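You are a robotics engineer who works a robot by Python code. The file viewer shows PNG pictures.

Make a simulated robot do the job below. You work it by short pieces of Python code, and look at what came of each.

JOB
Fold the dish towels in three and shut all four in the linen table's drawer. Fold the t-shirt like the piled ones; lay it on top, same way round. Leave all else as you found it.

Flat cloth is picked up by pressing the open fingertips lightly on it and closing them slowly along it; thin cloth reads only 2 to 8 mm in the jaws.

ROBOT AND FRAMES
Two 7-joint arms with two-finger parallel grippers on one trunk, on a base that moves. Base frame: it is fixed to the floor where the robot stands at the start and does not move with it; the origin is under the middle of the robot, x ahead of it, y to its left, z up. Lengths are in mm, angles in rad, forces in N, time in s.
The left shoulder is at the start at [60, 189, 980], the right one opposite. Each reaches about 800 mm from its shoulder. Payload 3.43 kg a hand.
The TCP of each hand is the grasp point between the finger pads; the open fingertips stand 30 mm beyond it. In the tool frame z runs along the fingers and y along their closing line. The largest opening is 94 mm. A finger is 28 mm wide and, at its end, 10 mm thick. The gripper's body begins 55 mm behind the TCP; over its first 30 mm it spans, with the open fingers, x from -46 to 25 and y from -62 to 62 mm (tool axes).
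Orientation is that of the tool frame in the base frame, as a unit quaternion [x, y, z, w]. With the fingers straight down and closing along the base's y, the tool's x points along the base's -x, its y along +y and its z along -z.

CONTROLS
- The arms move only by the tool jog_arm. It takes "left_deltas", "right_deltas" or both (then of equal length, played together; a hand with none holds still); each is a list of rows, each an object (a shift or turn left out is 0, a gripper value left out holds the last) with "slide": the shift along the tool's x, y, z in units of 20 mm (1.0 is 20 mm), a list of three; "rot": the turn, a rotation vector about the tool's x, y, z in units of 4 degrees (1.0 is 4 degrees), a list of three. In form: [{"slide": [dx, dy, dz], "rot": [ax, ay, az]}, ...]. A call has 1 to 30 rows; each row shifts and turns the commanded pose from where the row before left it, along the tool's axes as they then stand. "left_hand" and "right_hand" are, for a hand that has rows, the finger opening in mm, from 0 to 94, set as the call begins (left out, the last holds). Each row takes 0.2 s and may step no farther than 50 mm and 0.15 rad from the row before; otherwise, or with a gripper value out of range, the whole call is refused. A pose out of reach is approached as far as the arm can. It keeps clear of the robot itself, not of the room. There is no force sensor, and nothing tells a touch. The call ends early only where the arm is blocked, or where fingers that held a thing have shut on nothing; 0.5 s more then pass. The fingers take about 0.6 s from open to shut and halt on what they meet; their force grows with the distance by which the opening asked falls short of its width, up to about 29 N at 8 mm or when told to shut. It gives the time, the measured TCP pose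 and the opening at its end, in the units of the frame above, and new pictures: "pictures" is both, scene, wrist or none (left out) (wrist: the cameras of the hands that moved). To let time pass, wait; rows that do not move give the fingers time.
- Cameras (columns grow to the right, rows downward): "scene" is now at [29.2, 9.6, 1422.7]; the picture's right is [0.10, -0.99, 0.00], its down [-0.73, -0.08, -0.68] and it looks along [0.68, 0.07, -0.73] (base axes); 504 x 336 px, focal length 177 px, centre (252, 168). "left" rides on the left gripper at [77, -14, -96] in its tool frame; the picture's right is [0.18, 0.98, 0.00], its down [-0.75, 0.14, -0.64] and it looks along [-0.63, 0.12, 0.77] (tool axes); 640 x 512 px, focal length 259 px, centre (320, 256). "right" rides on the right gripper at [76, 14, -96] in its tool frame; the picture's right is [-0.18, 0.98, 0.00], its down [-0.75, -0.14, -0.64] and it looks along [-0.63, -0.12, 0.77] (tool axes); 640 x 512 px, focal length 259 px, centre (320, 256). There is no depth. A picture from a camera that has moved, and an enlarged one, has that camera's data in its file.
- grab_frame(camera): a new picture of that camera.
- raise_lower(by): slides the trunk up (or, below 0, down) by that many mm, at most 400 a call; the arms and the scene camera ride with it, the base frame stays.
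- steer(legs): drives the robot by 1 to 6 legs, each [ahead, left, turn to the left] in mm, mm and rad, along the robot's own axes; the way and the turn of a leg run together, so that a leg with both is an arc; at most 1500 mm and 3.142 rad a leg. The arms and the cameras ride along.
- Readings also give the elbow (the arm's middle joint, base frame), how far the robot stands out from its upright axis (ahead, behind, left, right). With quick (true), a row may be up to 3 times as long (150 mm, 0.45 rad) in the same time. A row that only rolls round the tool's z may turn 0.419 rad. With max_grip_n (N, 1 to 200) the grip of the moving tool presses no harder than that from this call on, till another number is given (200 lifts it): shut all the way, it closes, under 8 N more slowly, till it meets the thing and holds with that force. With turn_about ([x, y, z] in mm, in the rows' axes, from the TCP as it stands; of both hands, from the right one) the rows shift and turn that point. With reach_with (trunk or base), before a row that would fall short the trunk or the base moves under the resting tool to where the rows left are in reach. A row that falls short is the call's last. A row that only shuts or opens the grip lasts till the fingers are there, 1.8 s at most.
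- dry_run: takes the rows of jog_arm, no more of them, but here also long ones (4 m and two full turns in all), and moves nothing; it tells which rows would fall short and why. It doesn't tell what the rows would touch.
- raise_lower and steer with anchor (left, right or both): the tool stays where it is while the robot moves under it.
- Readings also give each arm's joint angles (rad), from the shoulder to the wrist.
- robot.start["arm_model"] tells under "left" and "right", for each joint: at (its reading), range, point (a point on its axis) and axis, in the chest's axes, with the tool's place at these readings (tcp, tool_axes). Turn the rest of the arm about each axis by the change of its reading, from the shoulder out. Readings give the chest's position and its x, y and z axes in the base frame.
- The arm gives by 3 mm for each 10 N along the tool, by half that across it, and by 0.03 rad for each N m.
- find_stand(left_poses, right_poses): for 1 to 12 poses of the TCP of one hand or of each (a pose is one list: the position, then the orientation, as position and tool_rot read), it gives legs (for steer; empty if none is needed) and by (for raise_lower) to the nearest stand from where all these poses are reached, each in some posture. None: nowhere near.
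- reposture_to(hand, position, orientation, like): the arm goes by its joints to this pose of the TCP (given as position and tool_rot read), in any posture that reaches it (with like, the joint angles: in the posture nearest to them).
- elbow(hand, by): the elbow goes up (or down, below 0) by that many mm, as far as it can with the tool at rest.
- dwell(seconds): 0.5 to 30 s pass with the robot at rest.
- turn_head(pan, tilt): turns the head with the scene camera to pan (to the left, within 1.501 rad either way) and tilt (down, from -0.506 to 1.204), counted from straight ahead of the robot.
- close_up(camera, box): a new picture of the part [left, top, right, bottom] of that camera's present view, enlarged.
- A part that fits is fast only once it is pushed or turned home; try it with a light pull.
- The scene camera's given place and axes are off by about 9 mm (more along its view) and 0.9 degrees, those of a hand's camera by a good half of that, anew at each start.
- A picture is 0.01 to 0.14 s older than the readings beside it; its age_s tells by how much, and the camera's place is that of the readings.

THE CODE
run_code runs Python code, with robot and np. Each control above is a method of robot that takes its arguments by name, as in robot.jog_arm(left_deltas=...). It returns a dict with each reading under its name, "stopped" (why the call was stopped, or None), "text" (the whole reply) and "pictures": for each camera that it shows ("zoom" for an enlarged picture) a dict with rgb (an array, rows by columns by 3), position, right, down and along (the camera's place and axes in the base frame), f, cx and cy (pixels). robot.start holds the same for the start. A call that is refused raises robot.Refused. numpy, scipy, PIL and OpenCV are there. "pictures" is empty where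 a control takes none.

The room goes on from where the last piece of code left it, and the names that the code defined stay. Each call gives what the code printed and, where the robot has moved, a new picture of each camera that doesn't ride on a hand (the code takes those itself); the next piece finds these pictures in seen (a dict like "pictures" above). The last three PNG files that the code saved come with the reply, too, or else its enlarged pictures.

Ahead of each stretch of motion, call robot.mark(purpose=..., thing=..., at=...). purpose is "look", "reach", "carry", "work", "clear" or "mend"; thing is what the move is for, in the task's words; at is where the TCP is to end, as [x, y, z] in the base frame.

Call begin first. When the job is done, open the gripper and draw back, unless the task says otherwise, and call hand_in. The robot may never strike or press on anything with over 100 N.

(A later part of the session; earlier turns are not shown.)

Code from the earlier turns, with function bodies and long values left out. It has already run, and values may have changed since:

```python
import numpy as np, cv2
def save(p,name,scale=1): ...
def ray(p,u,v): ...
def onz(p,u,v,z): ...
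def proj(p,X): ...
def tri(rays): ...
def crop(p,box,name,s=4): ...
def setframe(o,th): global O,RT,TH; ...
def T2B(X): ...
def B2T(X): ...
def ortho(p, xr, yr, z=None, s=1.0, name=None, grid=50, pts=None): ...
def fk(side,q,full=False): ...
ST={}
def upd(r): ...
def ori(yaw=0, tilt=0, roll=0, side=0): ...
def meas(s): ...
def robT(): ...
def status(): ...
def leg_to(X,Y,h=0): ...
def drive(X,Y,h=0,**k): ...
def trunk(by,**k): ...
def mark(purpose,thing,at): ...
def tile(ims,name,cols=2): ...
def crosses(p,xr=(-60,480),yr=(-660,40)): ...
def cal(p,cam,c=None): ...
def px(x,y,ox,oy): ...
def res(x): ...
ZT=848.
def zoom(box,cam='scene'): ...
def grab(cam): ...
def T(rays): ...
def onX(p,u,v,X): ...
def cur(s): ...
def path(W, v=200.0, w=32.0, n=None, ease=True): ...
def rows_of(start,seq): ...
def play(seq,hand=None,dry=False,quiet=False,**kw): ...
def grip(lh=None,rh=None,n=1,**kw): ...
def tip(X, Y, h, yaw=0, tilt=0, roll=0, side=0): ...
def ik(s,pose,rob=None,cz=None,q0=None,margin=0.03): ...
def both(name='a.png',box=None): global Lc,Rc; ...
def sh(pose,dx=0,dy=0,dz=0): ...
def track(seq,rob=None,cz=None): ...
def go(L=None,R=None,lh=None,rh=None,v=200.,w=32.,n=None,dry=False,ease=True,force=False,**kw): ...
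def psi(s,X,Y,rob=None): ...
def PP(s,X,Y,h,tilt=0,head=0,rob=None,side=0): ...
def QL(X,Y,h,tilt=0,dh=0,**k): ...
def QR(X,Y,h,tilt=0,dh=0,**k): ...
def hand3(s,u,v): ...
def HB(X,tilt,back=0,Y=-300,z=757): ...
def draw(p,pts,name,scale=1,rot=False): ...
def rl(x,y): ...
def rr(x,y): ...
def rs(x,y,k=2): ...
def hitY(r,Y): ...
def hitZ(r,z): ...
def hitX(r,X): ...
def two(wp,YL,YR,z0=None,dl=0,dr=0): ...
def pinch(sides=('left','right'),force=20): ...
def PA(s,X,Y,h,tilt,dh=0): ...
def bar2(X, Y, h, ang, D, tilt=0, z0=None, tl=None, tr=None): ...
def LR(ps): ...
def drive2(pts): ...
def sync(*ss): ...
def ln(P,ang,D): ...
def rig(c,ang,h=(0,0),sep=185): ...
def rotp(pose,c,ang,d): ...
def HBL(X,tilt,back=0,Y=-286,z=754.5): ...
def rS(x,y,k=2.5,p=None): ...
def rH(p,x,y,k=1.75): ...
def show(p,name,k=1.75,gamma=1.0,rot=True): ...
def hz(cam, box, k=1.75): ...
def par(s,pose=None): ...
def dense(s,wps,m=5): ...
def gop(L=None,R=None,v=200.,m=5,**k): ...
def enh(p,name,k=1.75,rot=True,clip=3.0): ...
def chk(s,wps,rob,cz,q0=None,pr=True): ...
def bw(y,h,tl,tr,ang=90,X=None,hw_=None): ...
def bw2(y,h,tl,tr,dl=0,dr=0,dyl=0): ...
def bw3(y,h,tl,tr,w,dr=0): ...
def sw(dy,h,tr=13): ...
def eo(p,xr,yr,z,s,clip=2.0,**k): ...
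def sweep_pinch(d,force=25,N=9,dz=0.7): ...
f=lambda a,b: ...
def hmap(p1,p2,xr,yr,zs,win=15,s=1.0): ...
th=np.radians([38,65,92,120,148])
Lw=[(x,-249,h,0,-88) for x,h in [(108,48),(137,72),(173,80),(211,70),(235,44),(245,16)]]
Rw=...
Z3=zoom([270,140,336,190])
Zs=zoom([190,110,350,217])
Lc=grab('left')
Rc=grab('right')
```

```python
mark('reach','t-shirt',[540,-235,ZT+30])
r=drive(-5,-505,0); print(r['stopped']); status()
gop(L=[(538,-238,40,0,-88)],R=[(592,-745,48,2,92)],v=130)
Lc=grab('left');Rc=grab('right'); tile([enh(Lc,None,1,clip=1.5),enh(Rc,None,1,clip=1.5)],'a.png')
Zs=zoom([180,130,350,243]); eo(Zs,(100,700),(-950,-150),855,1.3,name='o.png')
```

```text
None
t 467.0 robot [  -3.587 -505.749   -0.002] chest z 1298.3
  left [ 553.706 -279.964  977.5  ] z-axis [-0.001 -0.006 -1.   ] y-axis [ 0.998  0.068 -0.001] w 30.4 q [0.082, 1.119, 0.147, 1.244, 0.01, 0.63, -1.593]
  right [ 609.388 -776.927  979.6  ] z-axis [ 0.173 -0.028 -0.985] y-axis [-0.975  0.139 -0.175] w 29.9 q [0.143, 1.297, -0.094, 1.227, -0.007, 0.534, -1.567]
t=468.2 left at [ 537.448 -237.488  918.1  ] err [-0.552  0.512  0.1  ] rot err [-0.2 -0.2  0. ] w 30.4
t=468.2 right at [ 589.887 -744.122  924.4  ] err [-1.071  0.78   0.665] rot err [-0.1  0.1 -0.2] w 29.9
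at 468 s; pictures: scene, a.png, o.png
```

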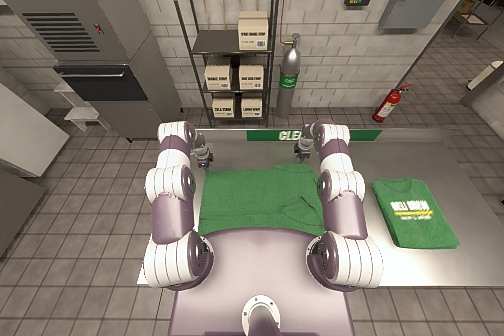

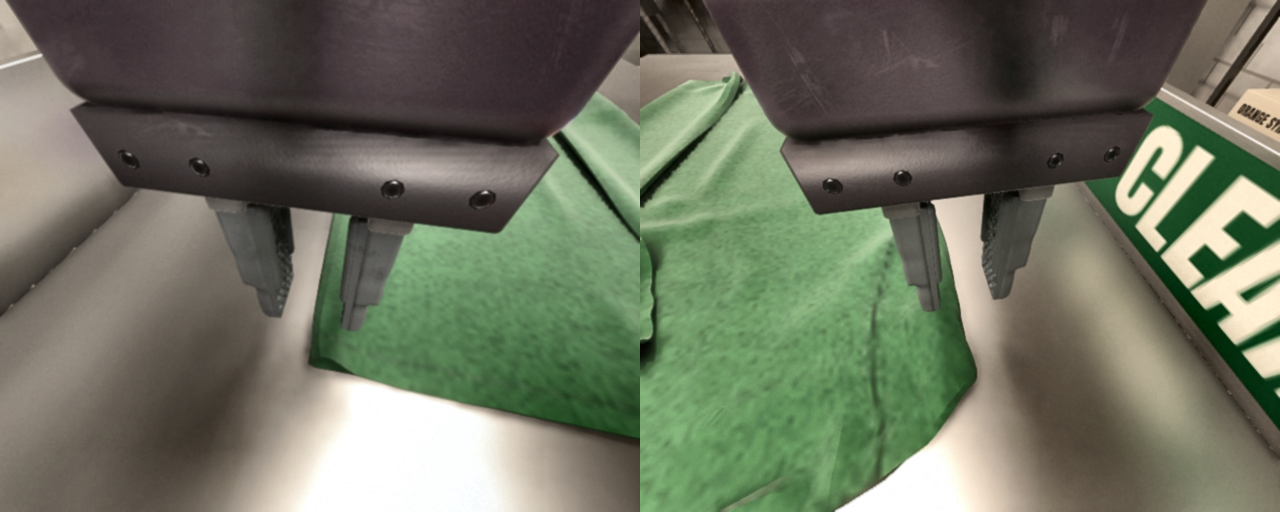

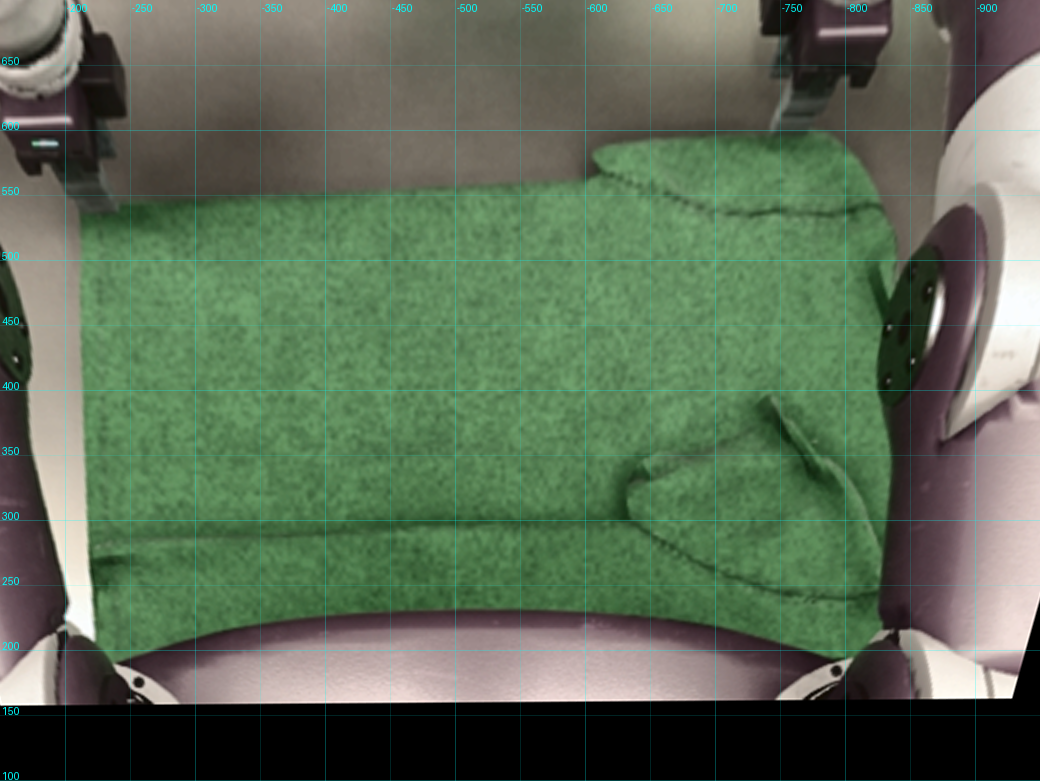

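```python
print('hem corner',hitZ(rl(309,366),849),'edge',hitZ(rl(314,315),850),hitZ(rl(327,240),850))
for p in [(950,270),(960,310),(968,345),(977,378),(945,425)]: print(p,hitZ(rr(*p),853).round(1))
```

```text
hem corner [ 536.692 -217.775  849.   ] edge [ 541.57  -251.328  850.   ] [ 547.304 -324.154  850.   ]
(950, 270) [ 588.6 -700.   853. ]
(960, 310) [ 591.  -737.8  853. ]
(968, 345) [ 592.2 -764.6  853. ]
(977, 378) [ 594.1 -786.1  853. ]
(945, 425) [ 571.2 -807.7  853. ]
at 468 s; pictures: none, as the robot has not moved
```

```python
gop(L=[(532.5,-238,0,0,-85)],R=[(585,-756,1,1,92)],rh=33,v=60)
A=hz('left',[220,220,445,400],k=1); B=hz('right',[200,220,425,400],k=1)
tile([enh(A,None,1,clip=2),enh(B,None,1,clip=2)],'a.png')
```

```text
t=469.8 left at [ 531.789 -237.327  880.7  ] err [-0.711  0.673  2.7  ] rot err [-0.1 -0.2 -0.3] w 30.4
t=469.8 right at [ 583.271 -755.589  878.7  ] err [-1.208  0.351  1.973] rot err [-0.1 -0.2 -0.2] w 32.5
at 470 s; pictures: scene, a.png
```

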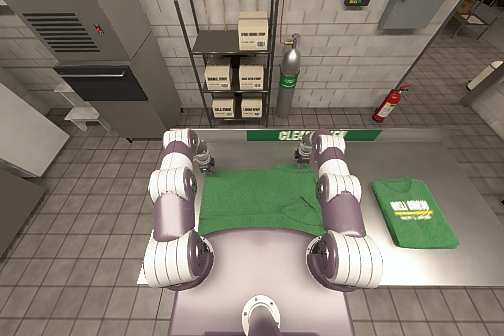

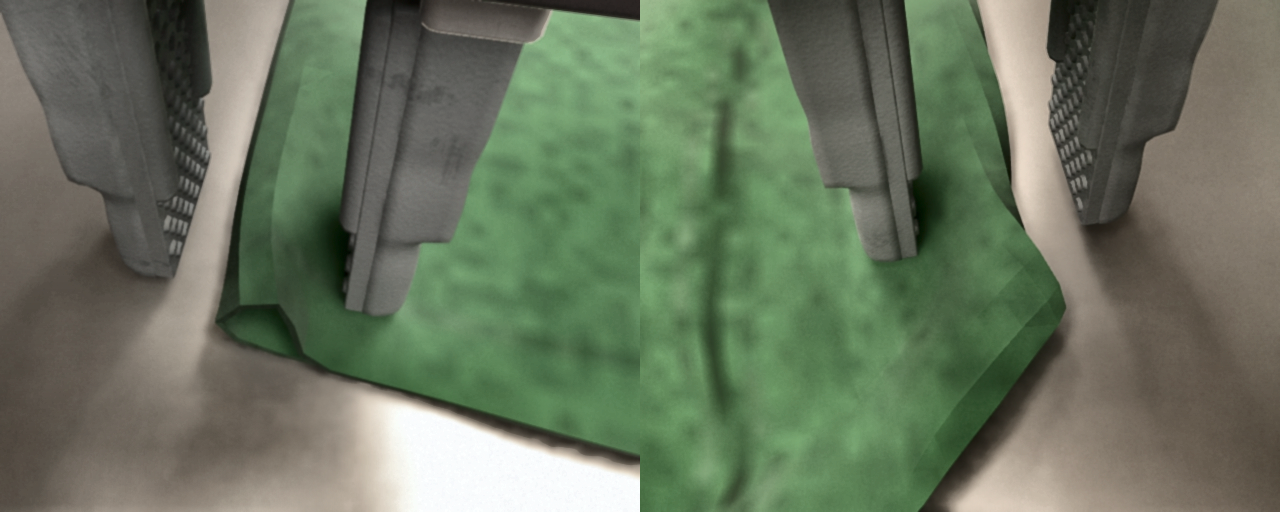

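```python
sweep_pinch({'left':(-11,-1),'right':(-11,0)})
A=hz('left',[220,220,445,400],k=1); B=hz('right',[200,220,425,400],k=1)
tile([enh(A,None,1,clip=2),enh(B,None,1,clip=2)],'a.png')
if min(ST['left_width'],ST['right_width'])>1.8:
    mark('work','t-shirt',[398,-243,ZT+46])
    Lw=[(x,y,h,0,-86) for x,y,h in [(510,-239,38),(485,-240,60),(455,-242,67),(424,-244,58),(405,-245,36),(398,-246,16)]]
    Rw=[(x,y,h,0,92) for x,y,h in [(558,-757,50),(522,-758,83),(478,-760,94),(432,-761,80),(402,-762,48),(392,-763,24)]]
    gop(L=Lw,R=Rw,v=[100,120,120,120,110,80],max_grip_n=25)
    Rc=grab('right'); enh(Rc,'p.png',clip=2)
    Zs=zoom([180,130,350,243]); eo(Zs,(100,700),(-950,-150),855,1.3,name='o.png')
```

```text
t=471.9 left at [ 521.812 -238.635  880.6  ] err [0.312 0.365 1.9  ] rot err [-0.   0.3  0.1] w 2.6
t=471.9 right at [ 572.71  -756.568  878.7  ] err [-0.77  -0.628  1.273] rot err [-0.2  0.1 -0.2] w 4.2
t=472.3 left at [ 521.756 -238.553  880.6  ] err [0.256 0.447 1.9  ] rot err [-0.   0.3  0.1] w 2.6
t=472.3 right at [ 572.849 -756.595  878.7  ] err [-0.631 -0.655  1.273] rot err [-0.1  0.2  0.2] w 3.4
t=475.5 left at [ 397.571 -245.677  894.2  ] err [-0.429  0.323  0.2  ] rot err [0.  0.  0.1] w 2.6
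t=475.5 right at [ 391.44  -762.787  900.2  ] err [-0.56   0.213  0.5  ] rot err [-0.1  0.1  0.2] w 3.4
at 475 s; pictures: scene, a.png, p.png, o.png
```

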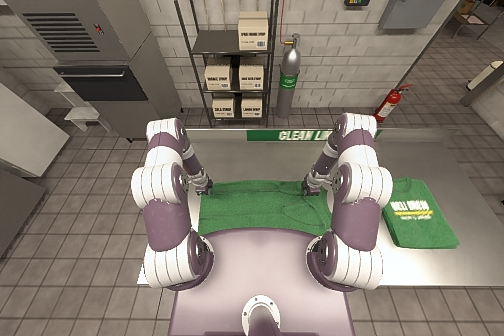

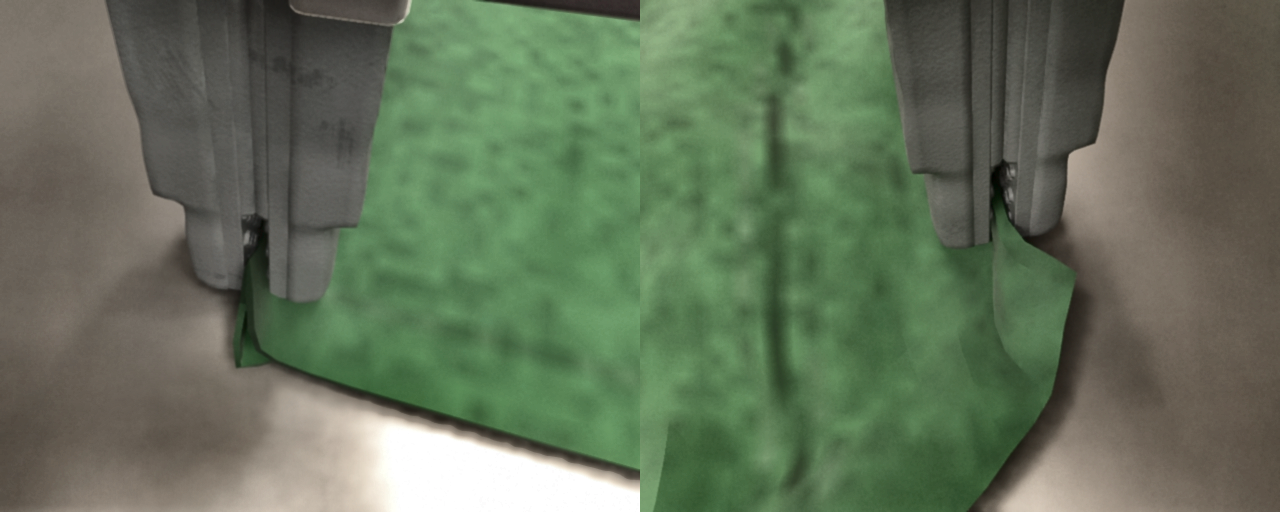

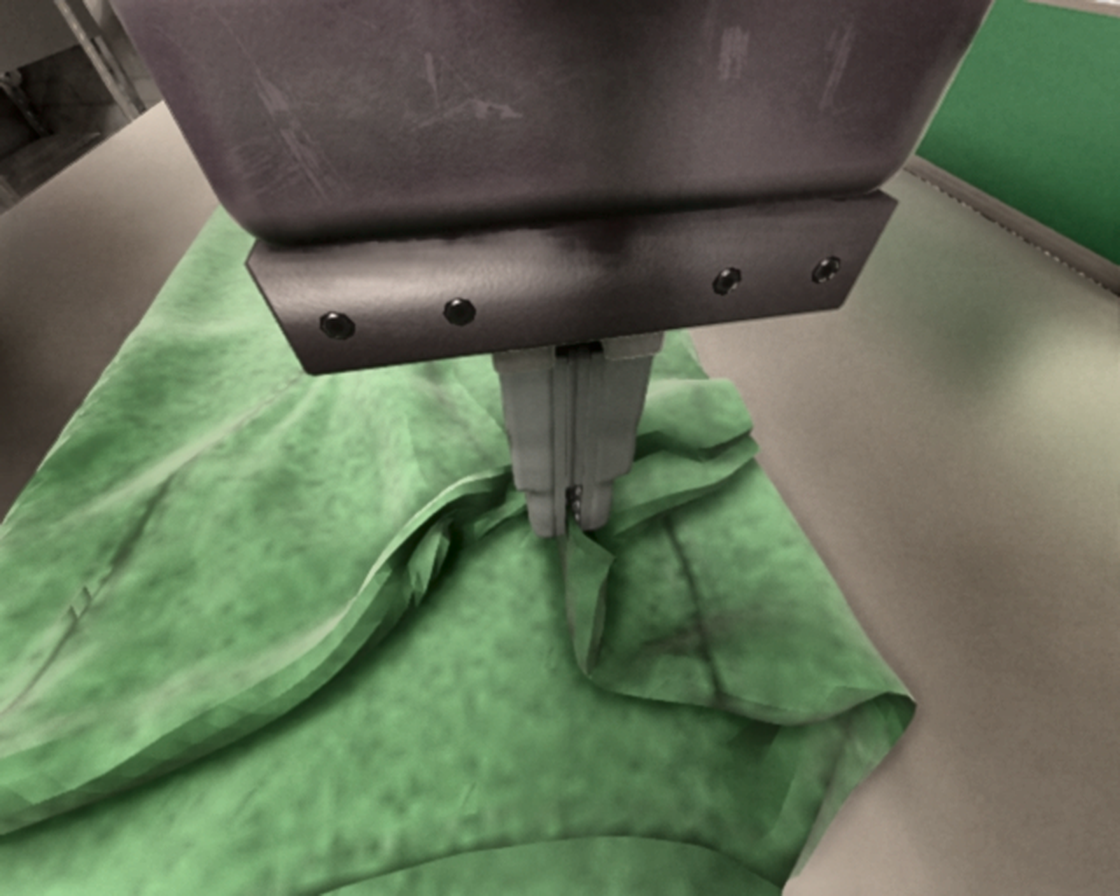

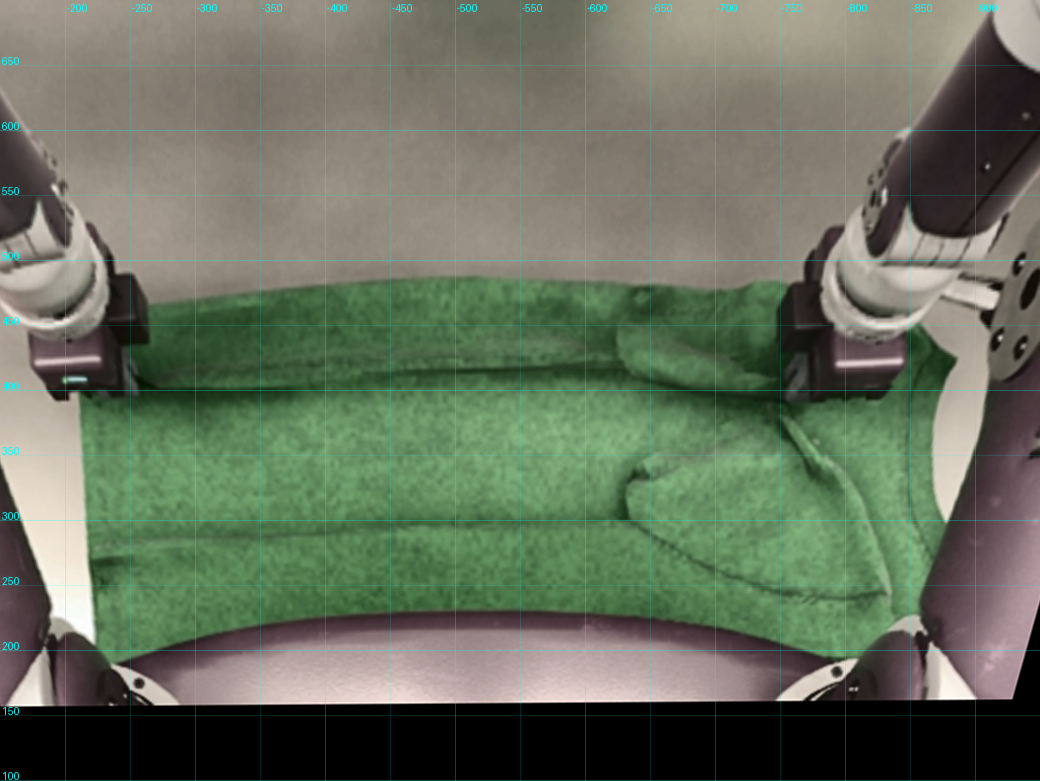

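```python
gop(L=[(394,-238,14,0,-87)],R=[(384,-771,20,0,92)],v=40)
Zs=zoom([180,130,350,243]); eo(Zs,(200,550),(-950,-150),855,1.3,name='p.png')
mark('clear','t-shirt',[340,-238,ZT+130])
gop(L=[(389,-238,13,0,-87),(366,-238,13,0,-87),(362,-238,35,0,-87),(350,-238,95,0,-80)],R=[(379,-771,19,0,92),(356,-771,20,0,92),(352,-771,42,0,92),(370,-740,100,0,100)],lh=30,rh=30,v=[12,50,80,150],w=45)
Zs=zoom([180,130,350,243]); eo(Zs,(100,600),(-950,-150),855,1.3,name='o.png')
Lc=grab('left');Rc=grab('right'); tile([enh(Lc,None,1,clip=1.5),enh(Rc,None,1,clip=1.5)],'a.png')
```

```text
t=476.4 left at [ 393.587 -237.991  892.7  ] err [-0.413  0.009  0.7  ] rot err [-0.1  0.1  0.1] w 2.6
t=476.4 right at [ 382.367 -771.329  896.4  ] err [-1.633 -0.329  0.7  ] rot err [0.  0.  0.2] w 3.4
t=479.0 left at [ 349.956 -237.532  973.   ] err [-0.044  0.468  0.   ] rot err [ 0.1 -0.2 -0.3] w 29.6
t=479.0 right at [ 369.561 -740.397  975.9  ] err [-0.439 -0.397  0.2  ] rot err [-0.1  0.  -0. ] w 30.4
at 479 s; pictures: scene, p.png, o.png, a.png
```

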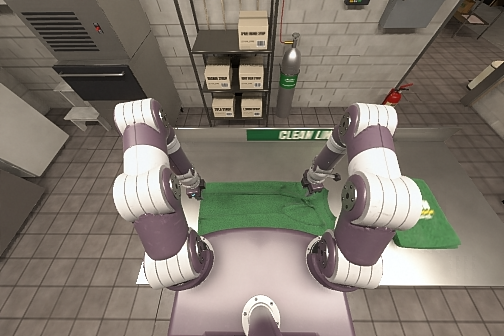

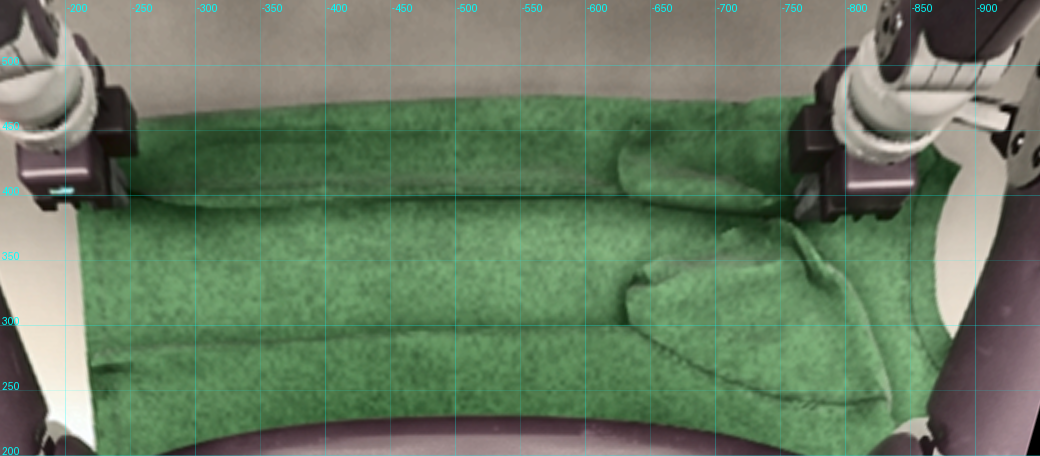

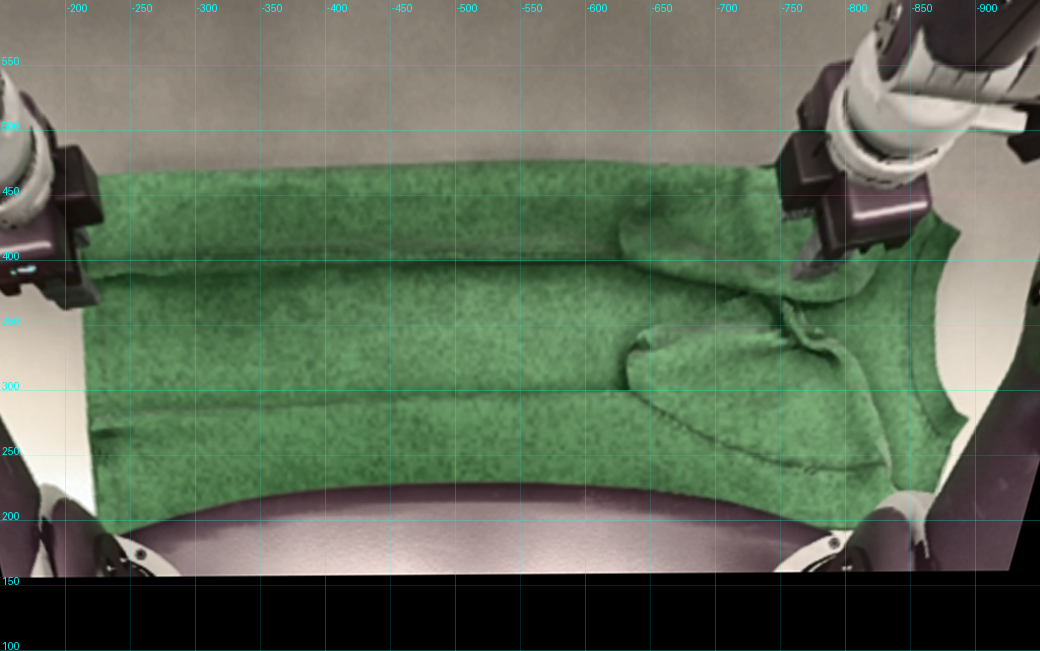

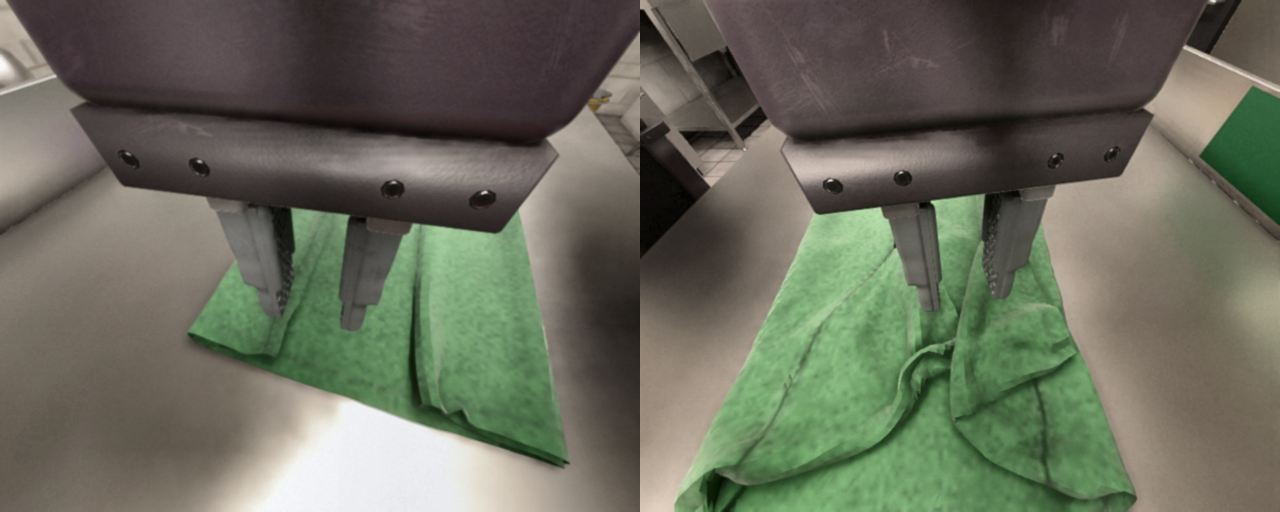

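```python
print('hem corners',hitZ(rl(188,334),850),hitZ(rl(570,463),850),hitZ(rl(370,402),850))
mark('reach','t-shirt',[195,-235,ZT+30])
r=drive2([(-110,-500,np.radians(6)),(-140,-450,np.radians(45))]); print(r['stopped']); status()
Zs=zoom([190,125,390,258]); eo(Zs,(100,600),(-950,-150),855,1.3,name='o.png')
print(par('left'),par('right'))
gop(L=[(120,-170,90,0,-15),(196,-236,40,0,3)],R=[(400,-265,85,0,170),(440,-228,40,0,183)],v=150,w=50,dry=True)
```

```text
hem corners [ 463.91  -221.139  850.   ] [ 169.904 -235.345  850.   ] [ 301.881 -224.602  850.   ]
None
t 482.1 robot [-137.449 -453.162    0.787] chest z 1293.0
  left [-82.241 -12.113 973.6  ] z-axis [ 0.002  0.002 -1.   ] y-axis [0.576 0.817 0.003] w 29.6 q [0.276, 0.702, 0.438, 1.99, 0.019, 0.009, -1.695]
  right [ 288.133 -352.894  976.6  ] z-axis [ 0.002 -0.    -1.   ] y-axis [-0.572 -0.82  -0.001] w 30.4 q [0.14, 0.527, 0.731, 1.752, -0.007, 0.129, -1.878]
[-82.18  -12.054  95.594   0.155 -35.189] [ 288.193 -352.895  100.88     0.09   145.129]
dry 14 rows: every row is in reach
left j5 [0.1 0.1 0.2 0.2 0.3 0.  0.  0.  0.  0.  0.  0.  0.  0. ] 
   j6 [0.  0.  0.  0.  0.  0.  0.1 0.1 0.1 0.2 0.2 0.3 0.3 0.3] 
   end [-0.693  1.225 -0.01   1.621  0.003  0.307 -0.045  0.   ]
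right j5 [-0. -0. -0. -0. -0. -0. -0. -0. -0. -0. -0. -0. -0. -0.] 
   j6 [0.2 0.2 0.2 0.3 0.3 0.4 0.4 0.5 0.5 0.5 0.6 0.6 0.7 0.7] 
   end [ 0.12   1.268  0.293  0.896 -0.001  0.686 -2.526  0.   ]
at 482 s; pictures: scene, o.png
```

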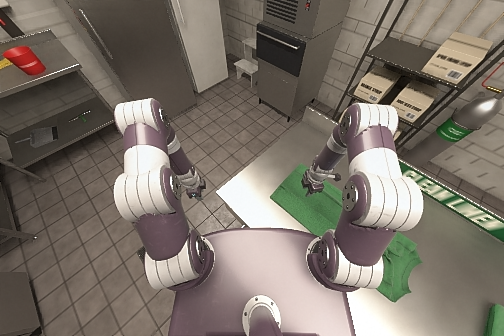

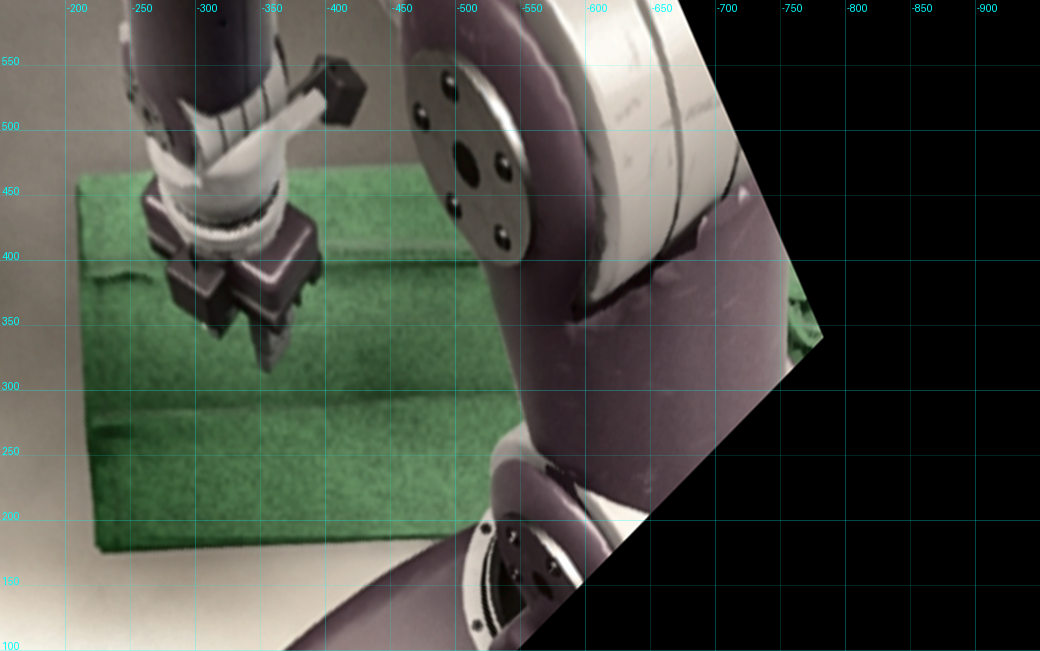

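```python
gop(L=[(125,-175,85,0,-12),(207,-238,36,0,4)],R=[(398,-270,80,0,168),(434,-228,36,0,182)],v=160,w=50)
Lc=grab('left');Rc=grab('right'); tile([enh(Lc,None,1,clip=1.5),enh(Rc,None,1,clip=1.5)],'a.png')
tile([eo(Rc,(380,500),(-300,-180),851,4),eo(Lc,(150,270),(-300,-180),851,4)],'o.png')
```

```text
t=486.1 left at [ 206.312 -237.285  913.3  ] err [-0.688  0.715 -0.7  ] rot err [ 0.2  0.1 -0.1] w 29.6
t=486.1 right at [ 433.323 -227.324  910.9  ] err [-0.677  0.676 -0.8  ] rot err [-0.2 -0.1 -0.1] w 30.4
at 486 s; pictures: scene, a.png, o.png
```

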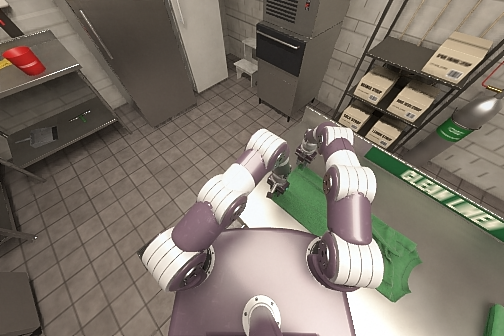

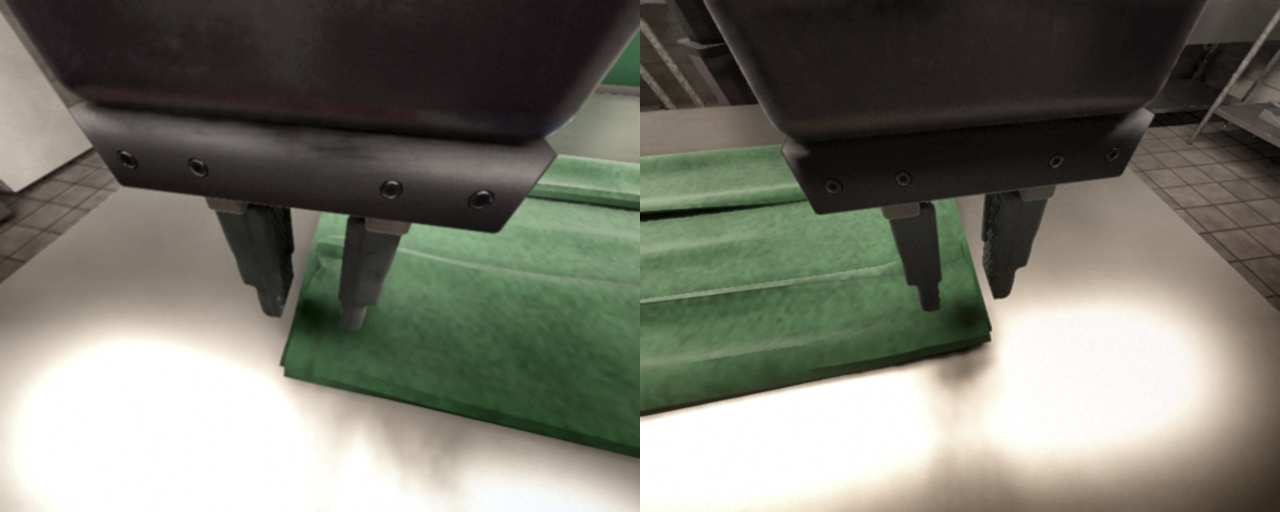

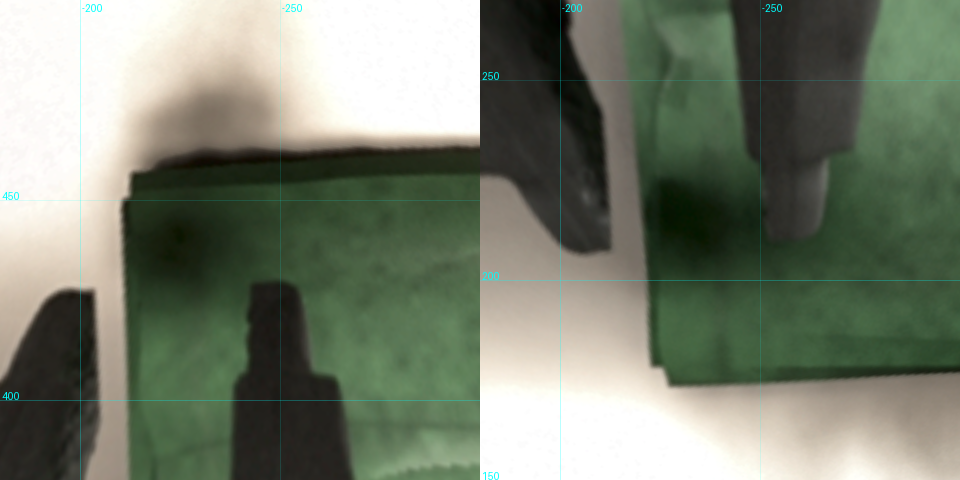

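```python
gop(L=[(206,-232,0,0,4)],R=[(433,-222,0,0,182)],lh=33,rh=33,v=55)
sweep_pinch({'left':(0.7,-11),'right':(0.4,-11)})
A=hz('left',[220,220,445,400],k=1); B=hz('right',[200,220,425,400],k=1)
tile([enh(A,None,1,clip=2),enh(B,None,1,clip=2)],'a.png')
```

```text
t=487.5 left at [ 205.698 -231.908  882.2  ] err [-0.302  0.092  4.2  ] rot err [-0.1 -0.  -0.2] w 32.8
t=487.5 right at [ 432.35  -222.309  878.2  ] err [-0.65  -0.309  2.5  ] rot err [-0.2 -0.1 -0.1] w 33.3
t=489.7 left at [ 207.03  -241.385  882.4  ] err [0.33  1.615 3.7  ] rot err [-0.3  0.  -0.1] w 8.6
t=489.7 right at [ 432.933 -231.57   878.6  ] err [-0.467  1.43   2.2  ] rot err [ 0.3 -0.  -0.1] w 4.2
t=490.3 left at [ 207.142 -241.551  882.4  ] err [0.442 1.449 3.7  ] rot err [-0.3 -0.1  0. ] w 3.9
t=490.3 right at [ 433.463 -232.177  878.6  ] err [0.063 0.823 2.2  ] rot err [ 0.   0.3 -0. ] w 3.4
at 490 s; pictures: scene, a.png
```

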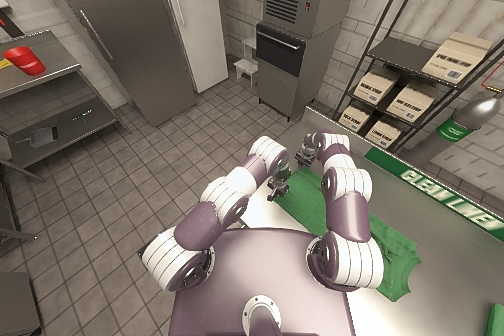

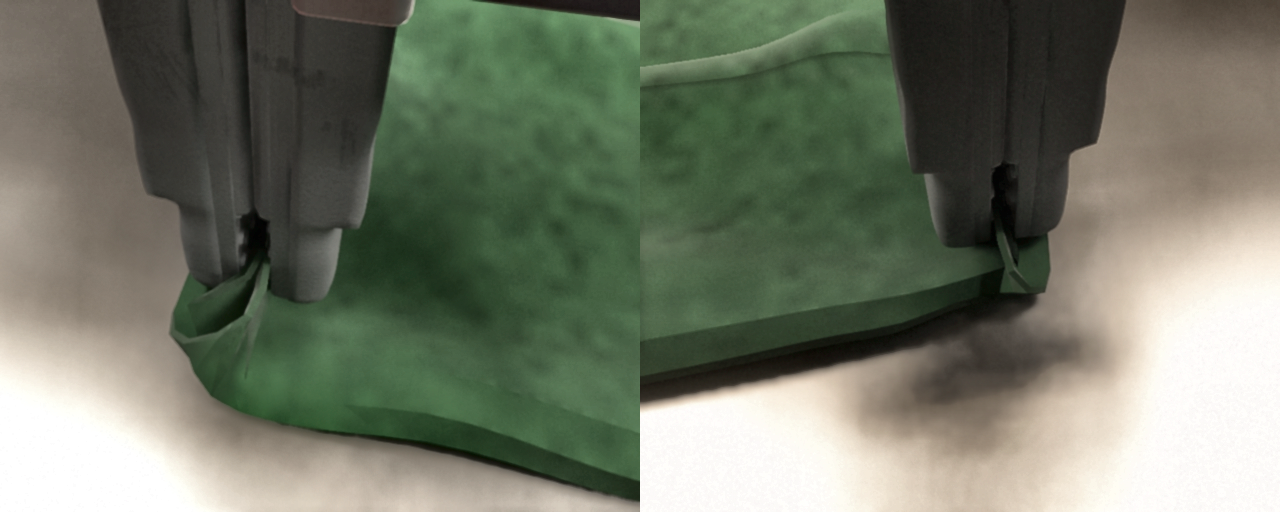

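```python
Zs=zoom([335,205,445,315]); eo(Zs,(150,520),(-950,-600),855,2.6,name='o.png')
A=hz('left',[480,120,640,300],k=1); 
```

```text
at 490 s; pictures: o.png
```

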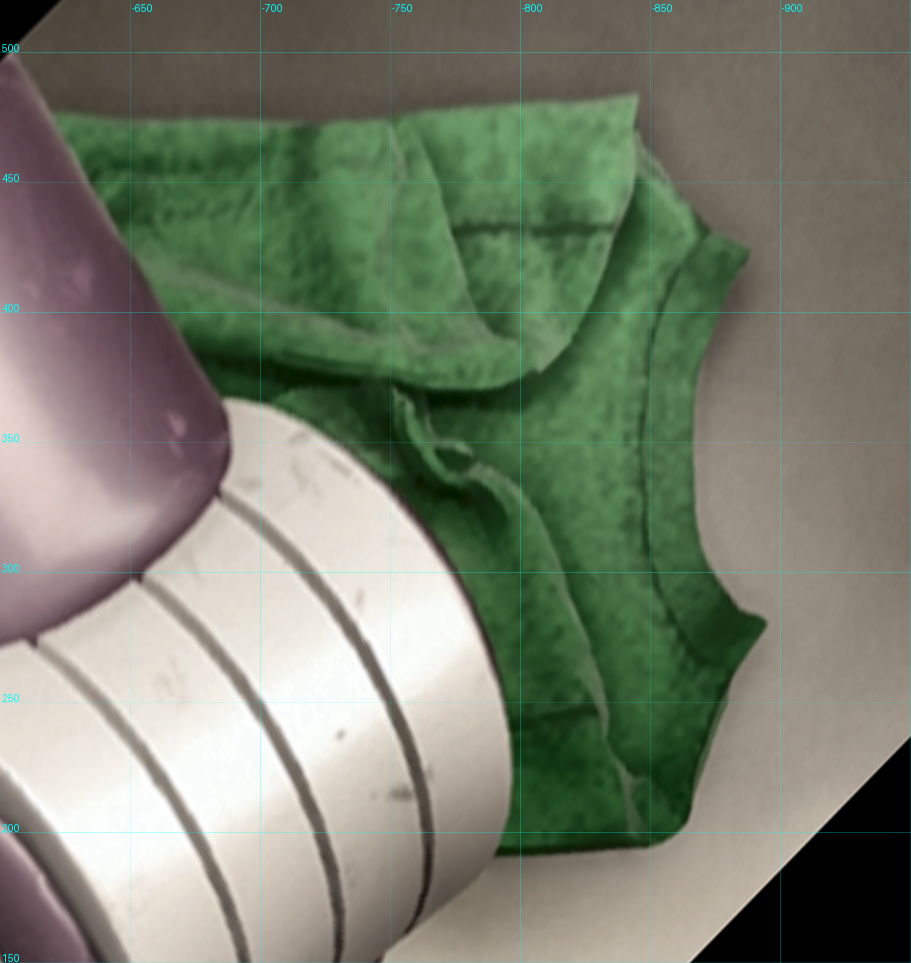

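```python
mark('work','t-shirt',[224,-840,ZT+55])
gop(L=[(208,-262,45,0,4),(209,-312,140,4,3),(211,-366,232,8,2)],R=[(434,-252,45,3,182),(435,-302,140,10,182),(437,-356,232,16,182)],v=[90,150,150],max_grip_n=25)
Lc=grab('left');Rc=grab('right'); tile([enh(Lc,None,1,clip=1.5),enh(Rc,None,1,clip=1.5)],'a.png')
status()
```

```text
t=493.2 left at [ 207.184 -364.003 1111.1  ] err [ 0.275  1.163 -0.232] rot err [ 0.  -0.   0.3] w 3.6
t=493.2 right at [ 429.816 -359.172 1109.9  ] err [0.295 0.356 0.323] rot err [-0.2  0.3  0. ] w 3.4
t 493.2 robot [-137.393 -453.245    0.786] chest z 1293.0
  left [ 207.184 -364.003 1111.1  ] z-axis [ 0.137 -0.027 -0.99 ] y-axis [-0.037  0.999 -0.032] w 3.6 q [-0.988, 0.768, -0.148, 1.911, 0.0, 0.468, 0.239]
  right [ 429.816 -359.172 1109.9  ] z-axis [ 0.244  0.115 -0.963] y-axis [ 0.049 -0.993 -0.106] w 3.4 q [0.347, 0.333, 0.56, 1.669, -0.002, 0.305, -2.735]
at 493 s; pictures: scene, a.png
```

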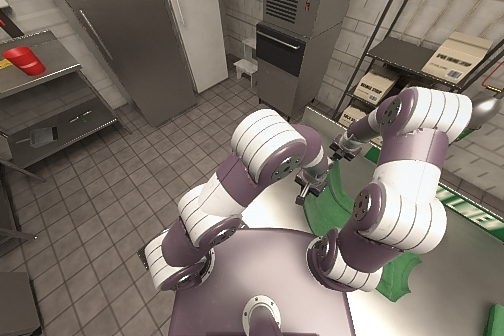

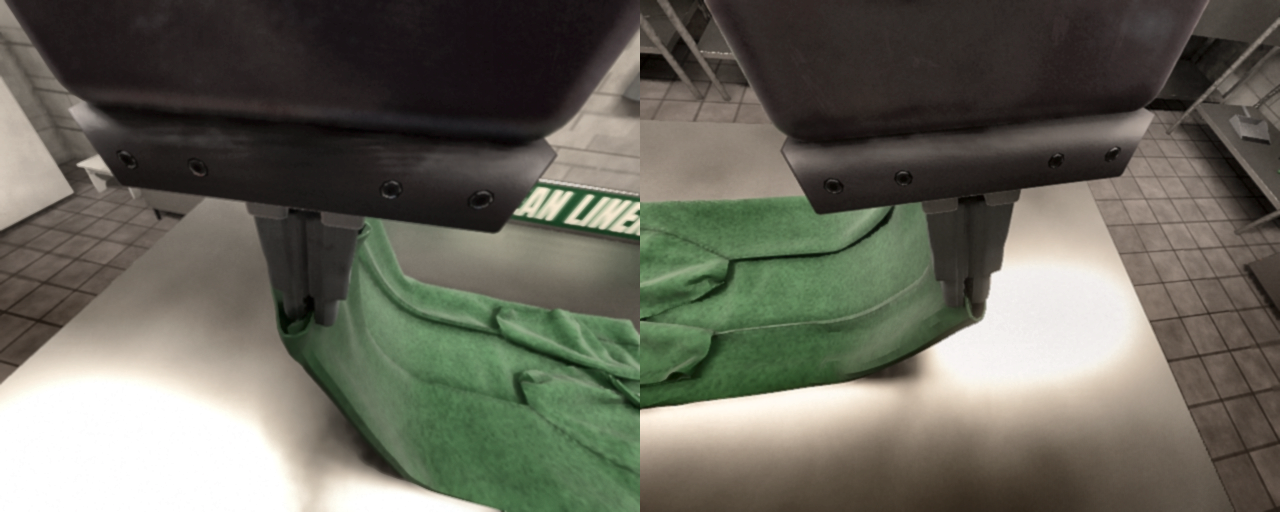

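```python
x0,y0,h0=robT()
r=drive(x0+9,y0-290,h0); print(r['stopped'])
r=drive(x0+5,y0-500,h0,anchor='both'); print(r['stopped']); status()
Lc=grab('left');Rc=grab('right'); tile([enh(Lc,None,1,clip=1.5),enh(Rc,None,1,clip=1.5)],'a.png')
S=grab('scene'); eo(S,(100,600),(-1000,-300),855,1.4,name='o.png')
```

```text
None
None
t 501.1 robot [-130.524 -950.473    0.787] chest z 1292.8
  left [ 222.165 -650.976 1110.4  ] z-axis [ 0.134 -0.025 -0.991] y-axis [-0.037  0.999 -0.031] w 3.6 q [-0.485, 0.796, -0.131, 1.819, 0.124, 0.536, -0.367]
  right [ 445.012 -645.033 1108.6  ] z-axis [ 0.243  0.117 -0.963] y-axis [ 0.053 -0.993 -0.107] w 3.4 q [-0.035, 0.791, 0.325, 1.103, -0.161, 0.672, -2.243]
at 502 s; pictures: scene, a.png, o.png
```

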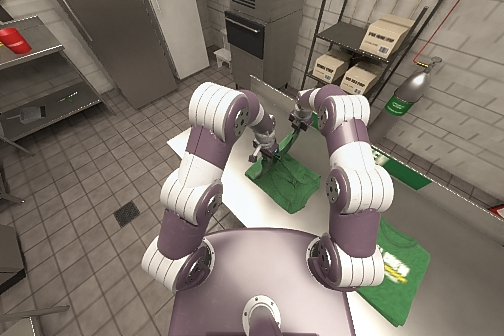

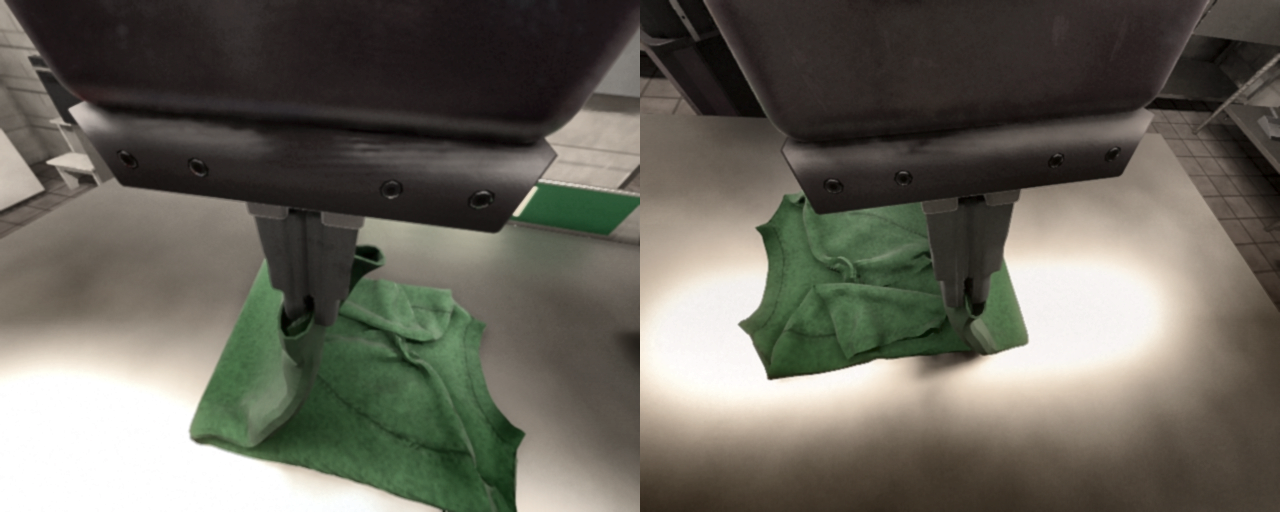

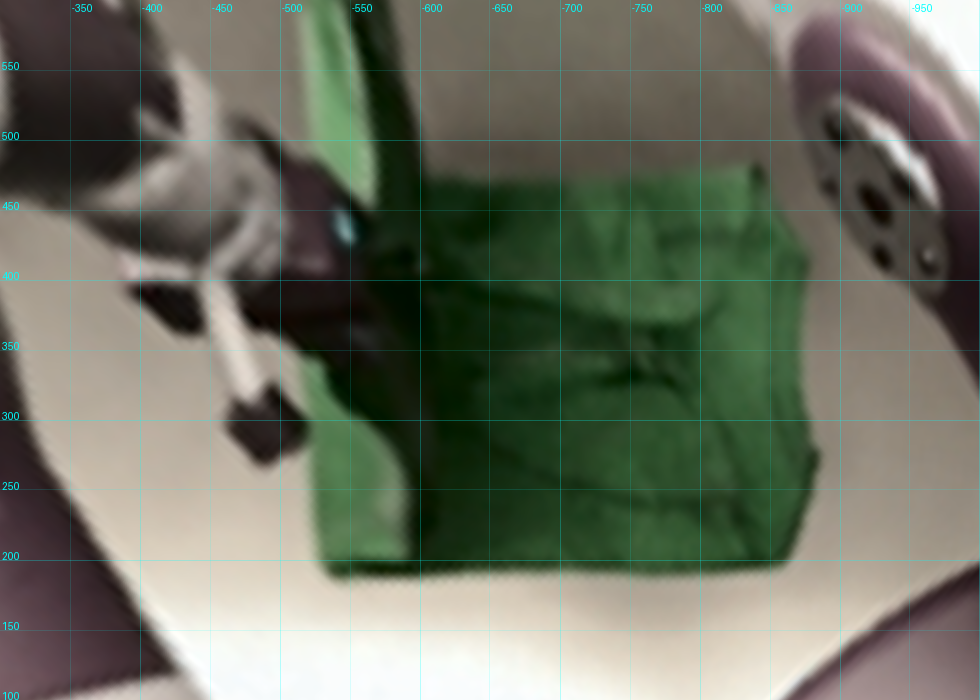

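```python
gop(L=[(223,-735,155,5,2),(224,-805,75,2,2),(225,-838,28,0,2)],R=[(448,-722,155,10,182),(449,-792,75,4,182),(450,-825,30,0,182)],v=[140,140,90])
Lc=grab('left');Rc=grab('right'); tile([enh(Lc,None,1,clip=1.5),enh(Rc,None,1,clip=1.5)],'a.png')
S=grab('scene'); Zs=zoom([235,140,355,240]); eo(Zs,(130,540),(-950,-470),860,2,name='o.png')
```

```text
t=505.4 left at [ 225.926 -838.611  905.8  ] err [ 0.926 -0.611 -0.2  ] rot err [ 0.3 -0.3 -0. ] w 3.6
t=505.4 right at [ 449.395 -825.371  905.9  ] err [-0.605 -0.371  0.2  ] rot err [ 0.1  0.  -0. ] w 3.4
at 505 s; pictures: scene, a.png, o.png
```

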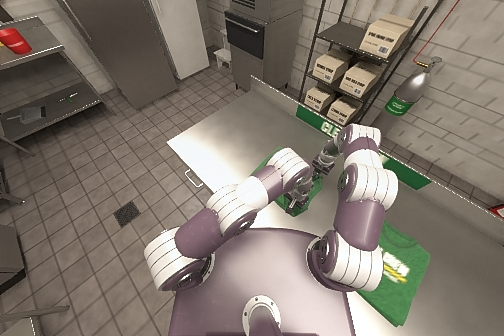

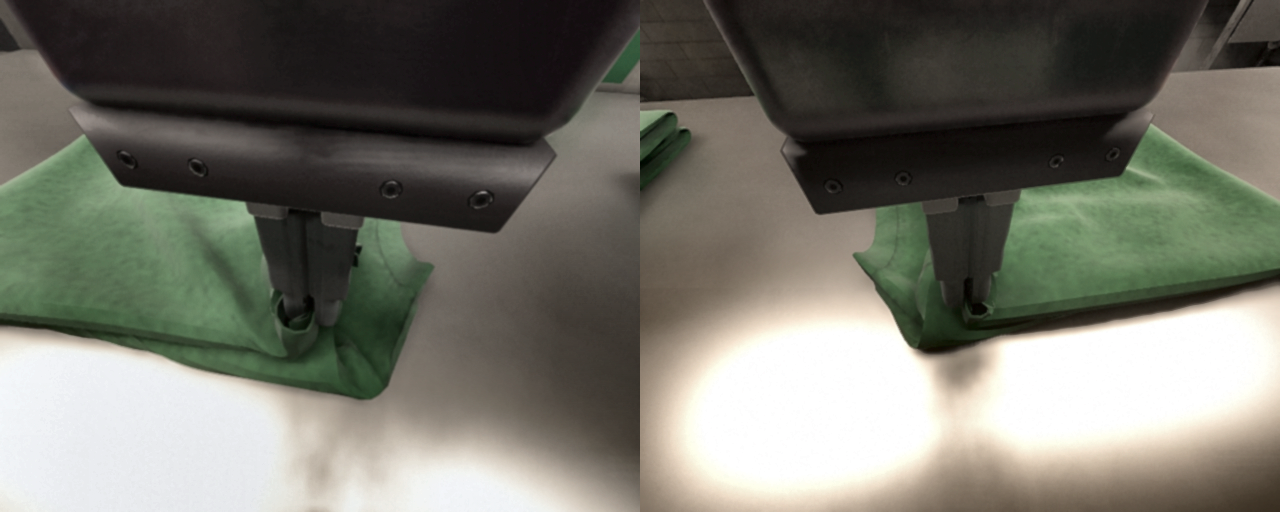

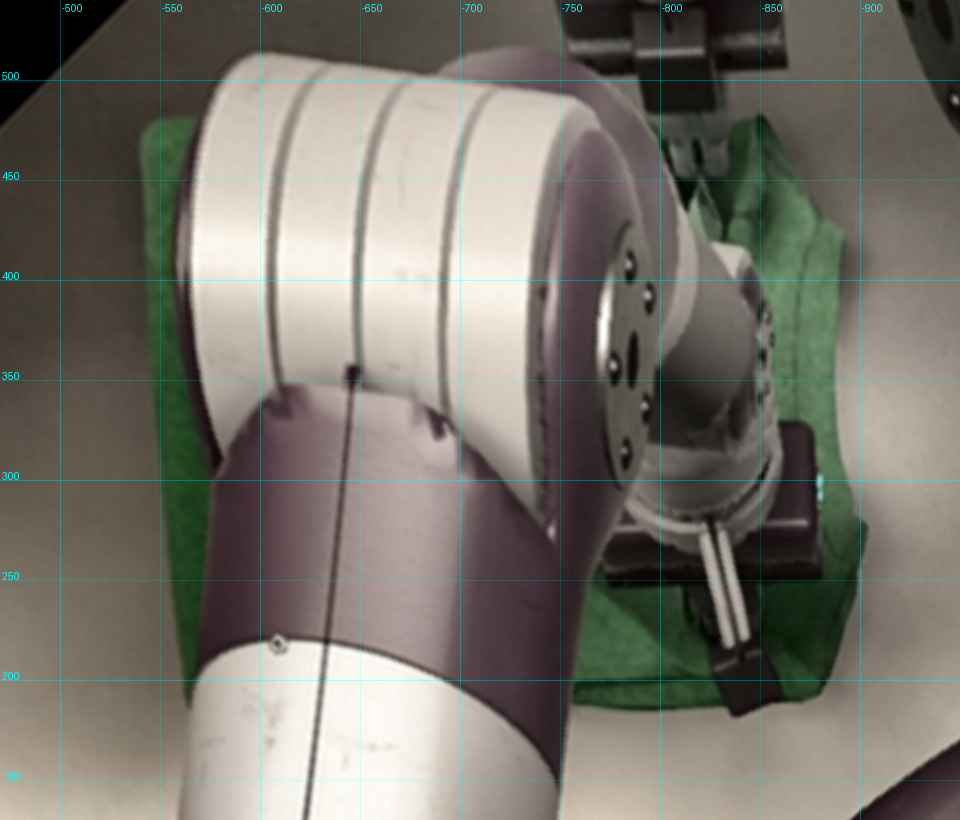

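```python
mark('reach','t-shirt',[212,-860,ZT+32])
gop(L=[(219,-841,17,0,3)],R=[(445,-828,19,0,183)],v=40)
gop(L=[(219,-852,17,0,3),(219,-858,22,0,3),(217,-858,50,0,3),(214,-860,56,0,4)],R=[(445,-839,19,0,183),(445,-845,24,0,183),(450,-843,52,0,183),(456,-840,58,0,184)],lh=36,rh=36,v=[35,40,70,50])
A=hz('left',[190,200,500,448],k=1); B=hz('right',[170,200,480,448],k=1)
tile([enh(A,None,1,clip=2),enh(B,None,1,clip=2)],'a.png')
tile([eo(B,(390,510),(-910,-770),858,4),eo(A,(160,280),(-920,-780),856,4)],'o.png')
```

```text
t=506.2 left at [ 219.539 -841.839  895.5  ] err [ 0.539 -0.839  0.5  ] rot err [ 0.4 -0.2 -0.2] w 3.6
t=506.2 right at [ 444.528 -827.813  894.9  ] err [-0.472  0.187  0.2  ] rot err [ 0.2  0.1 -0.3] w 3.4
t=508.1 left at [ 214.991 -860.477  933.4  ] err [ 0.991 -0.477 -0.6  ] rot err [ 0.1 -0.1  0.1] w 35.6
t=508.1 right at [ 455.723 -839.922  933.5  ] err [-0.277  0.078 -0.2  ] rot err [-0.1 -0.1 -0.2] w 36.4
at 508 s; pictures: scene, a.png, o.png
```

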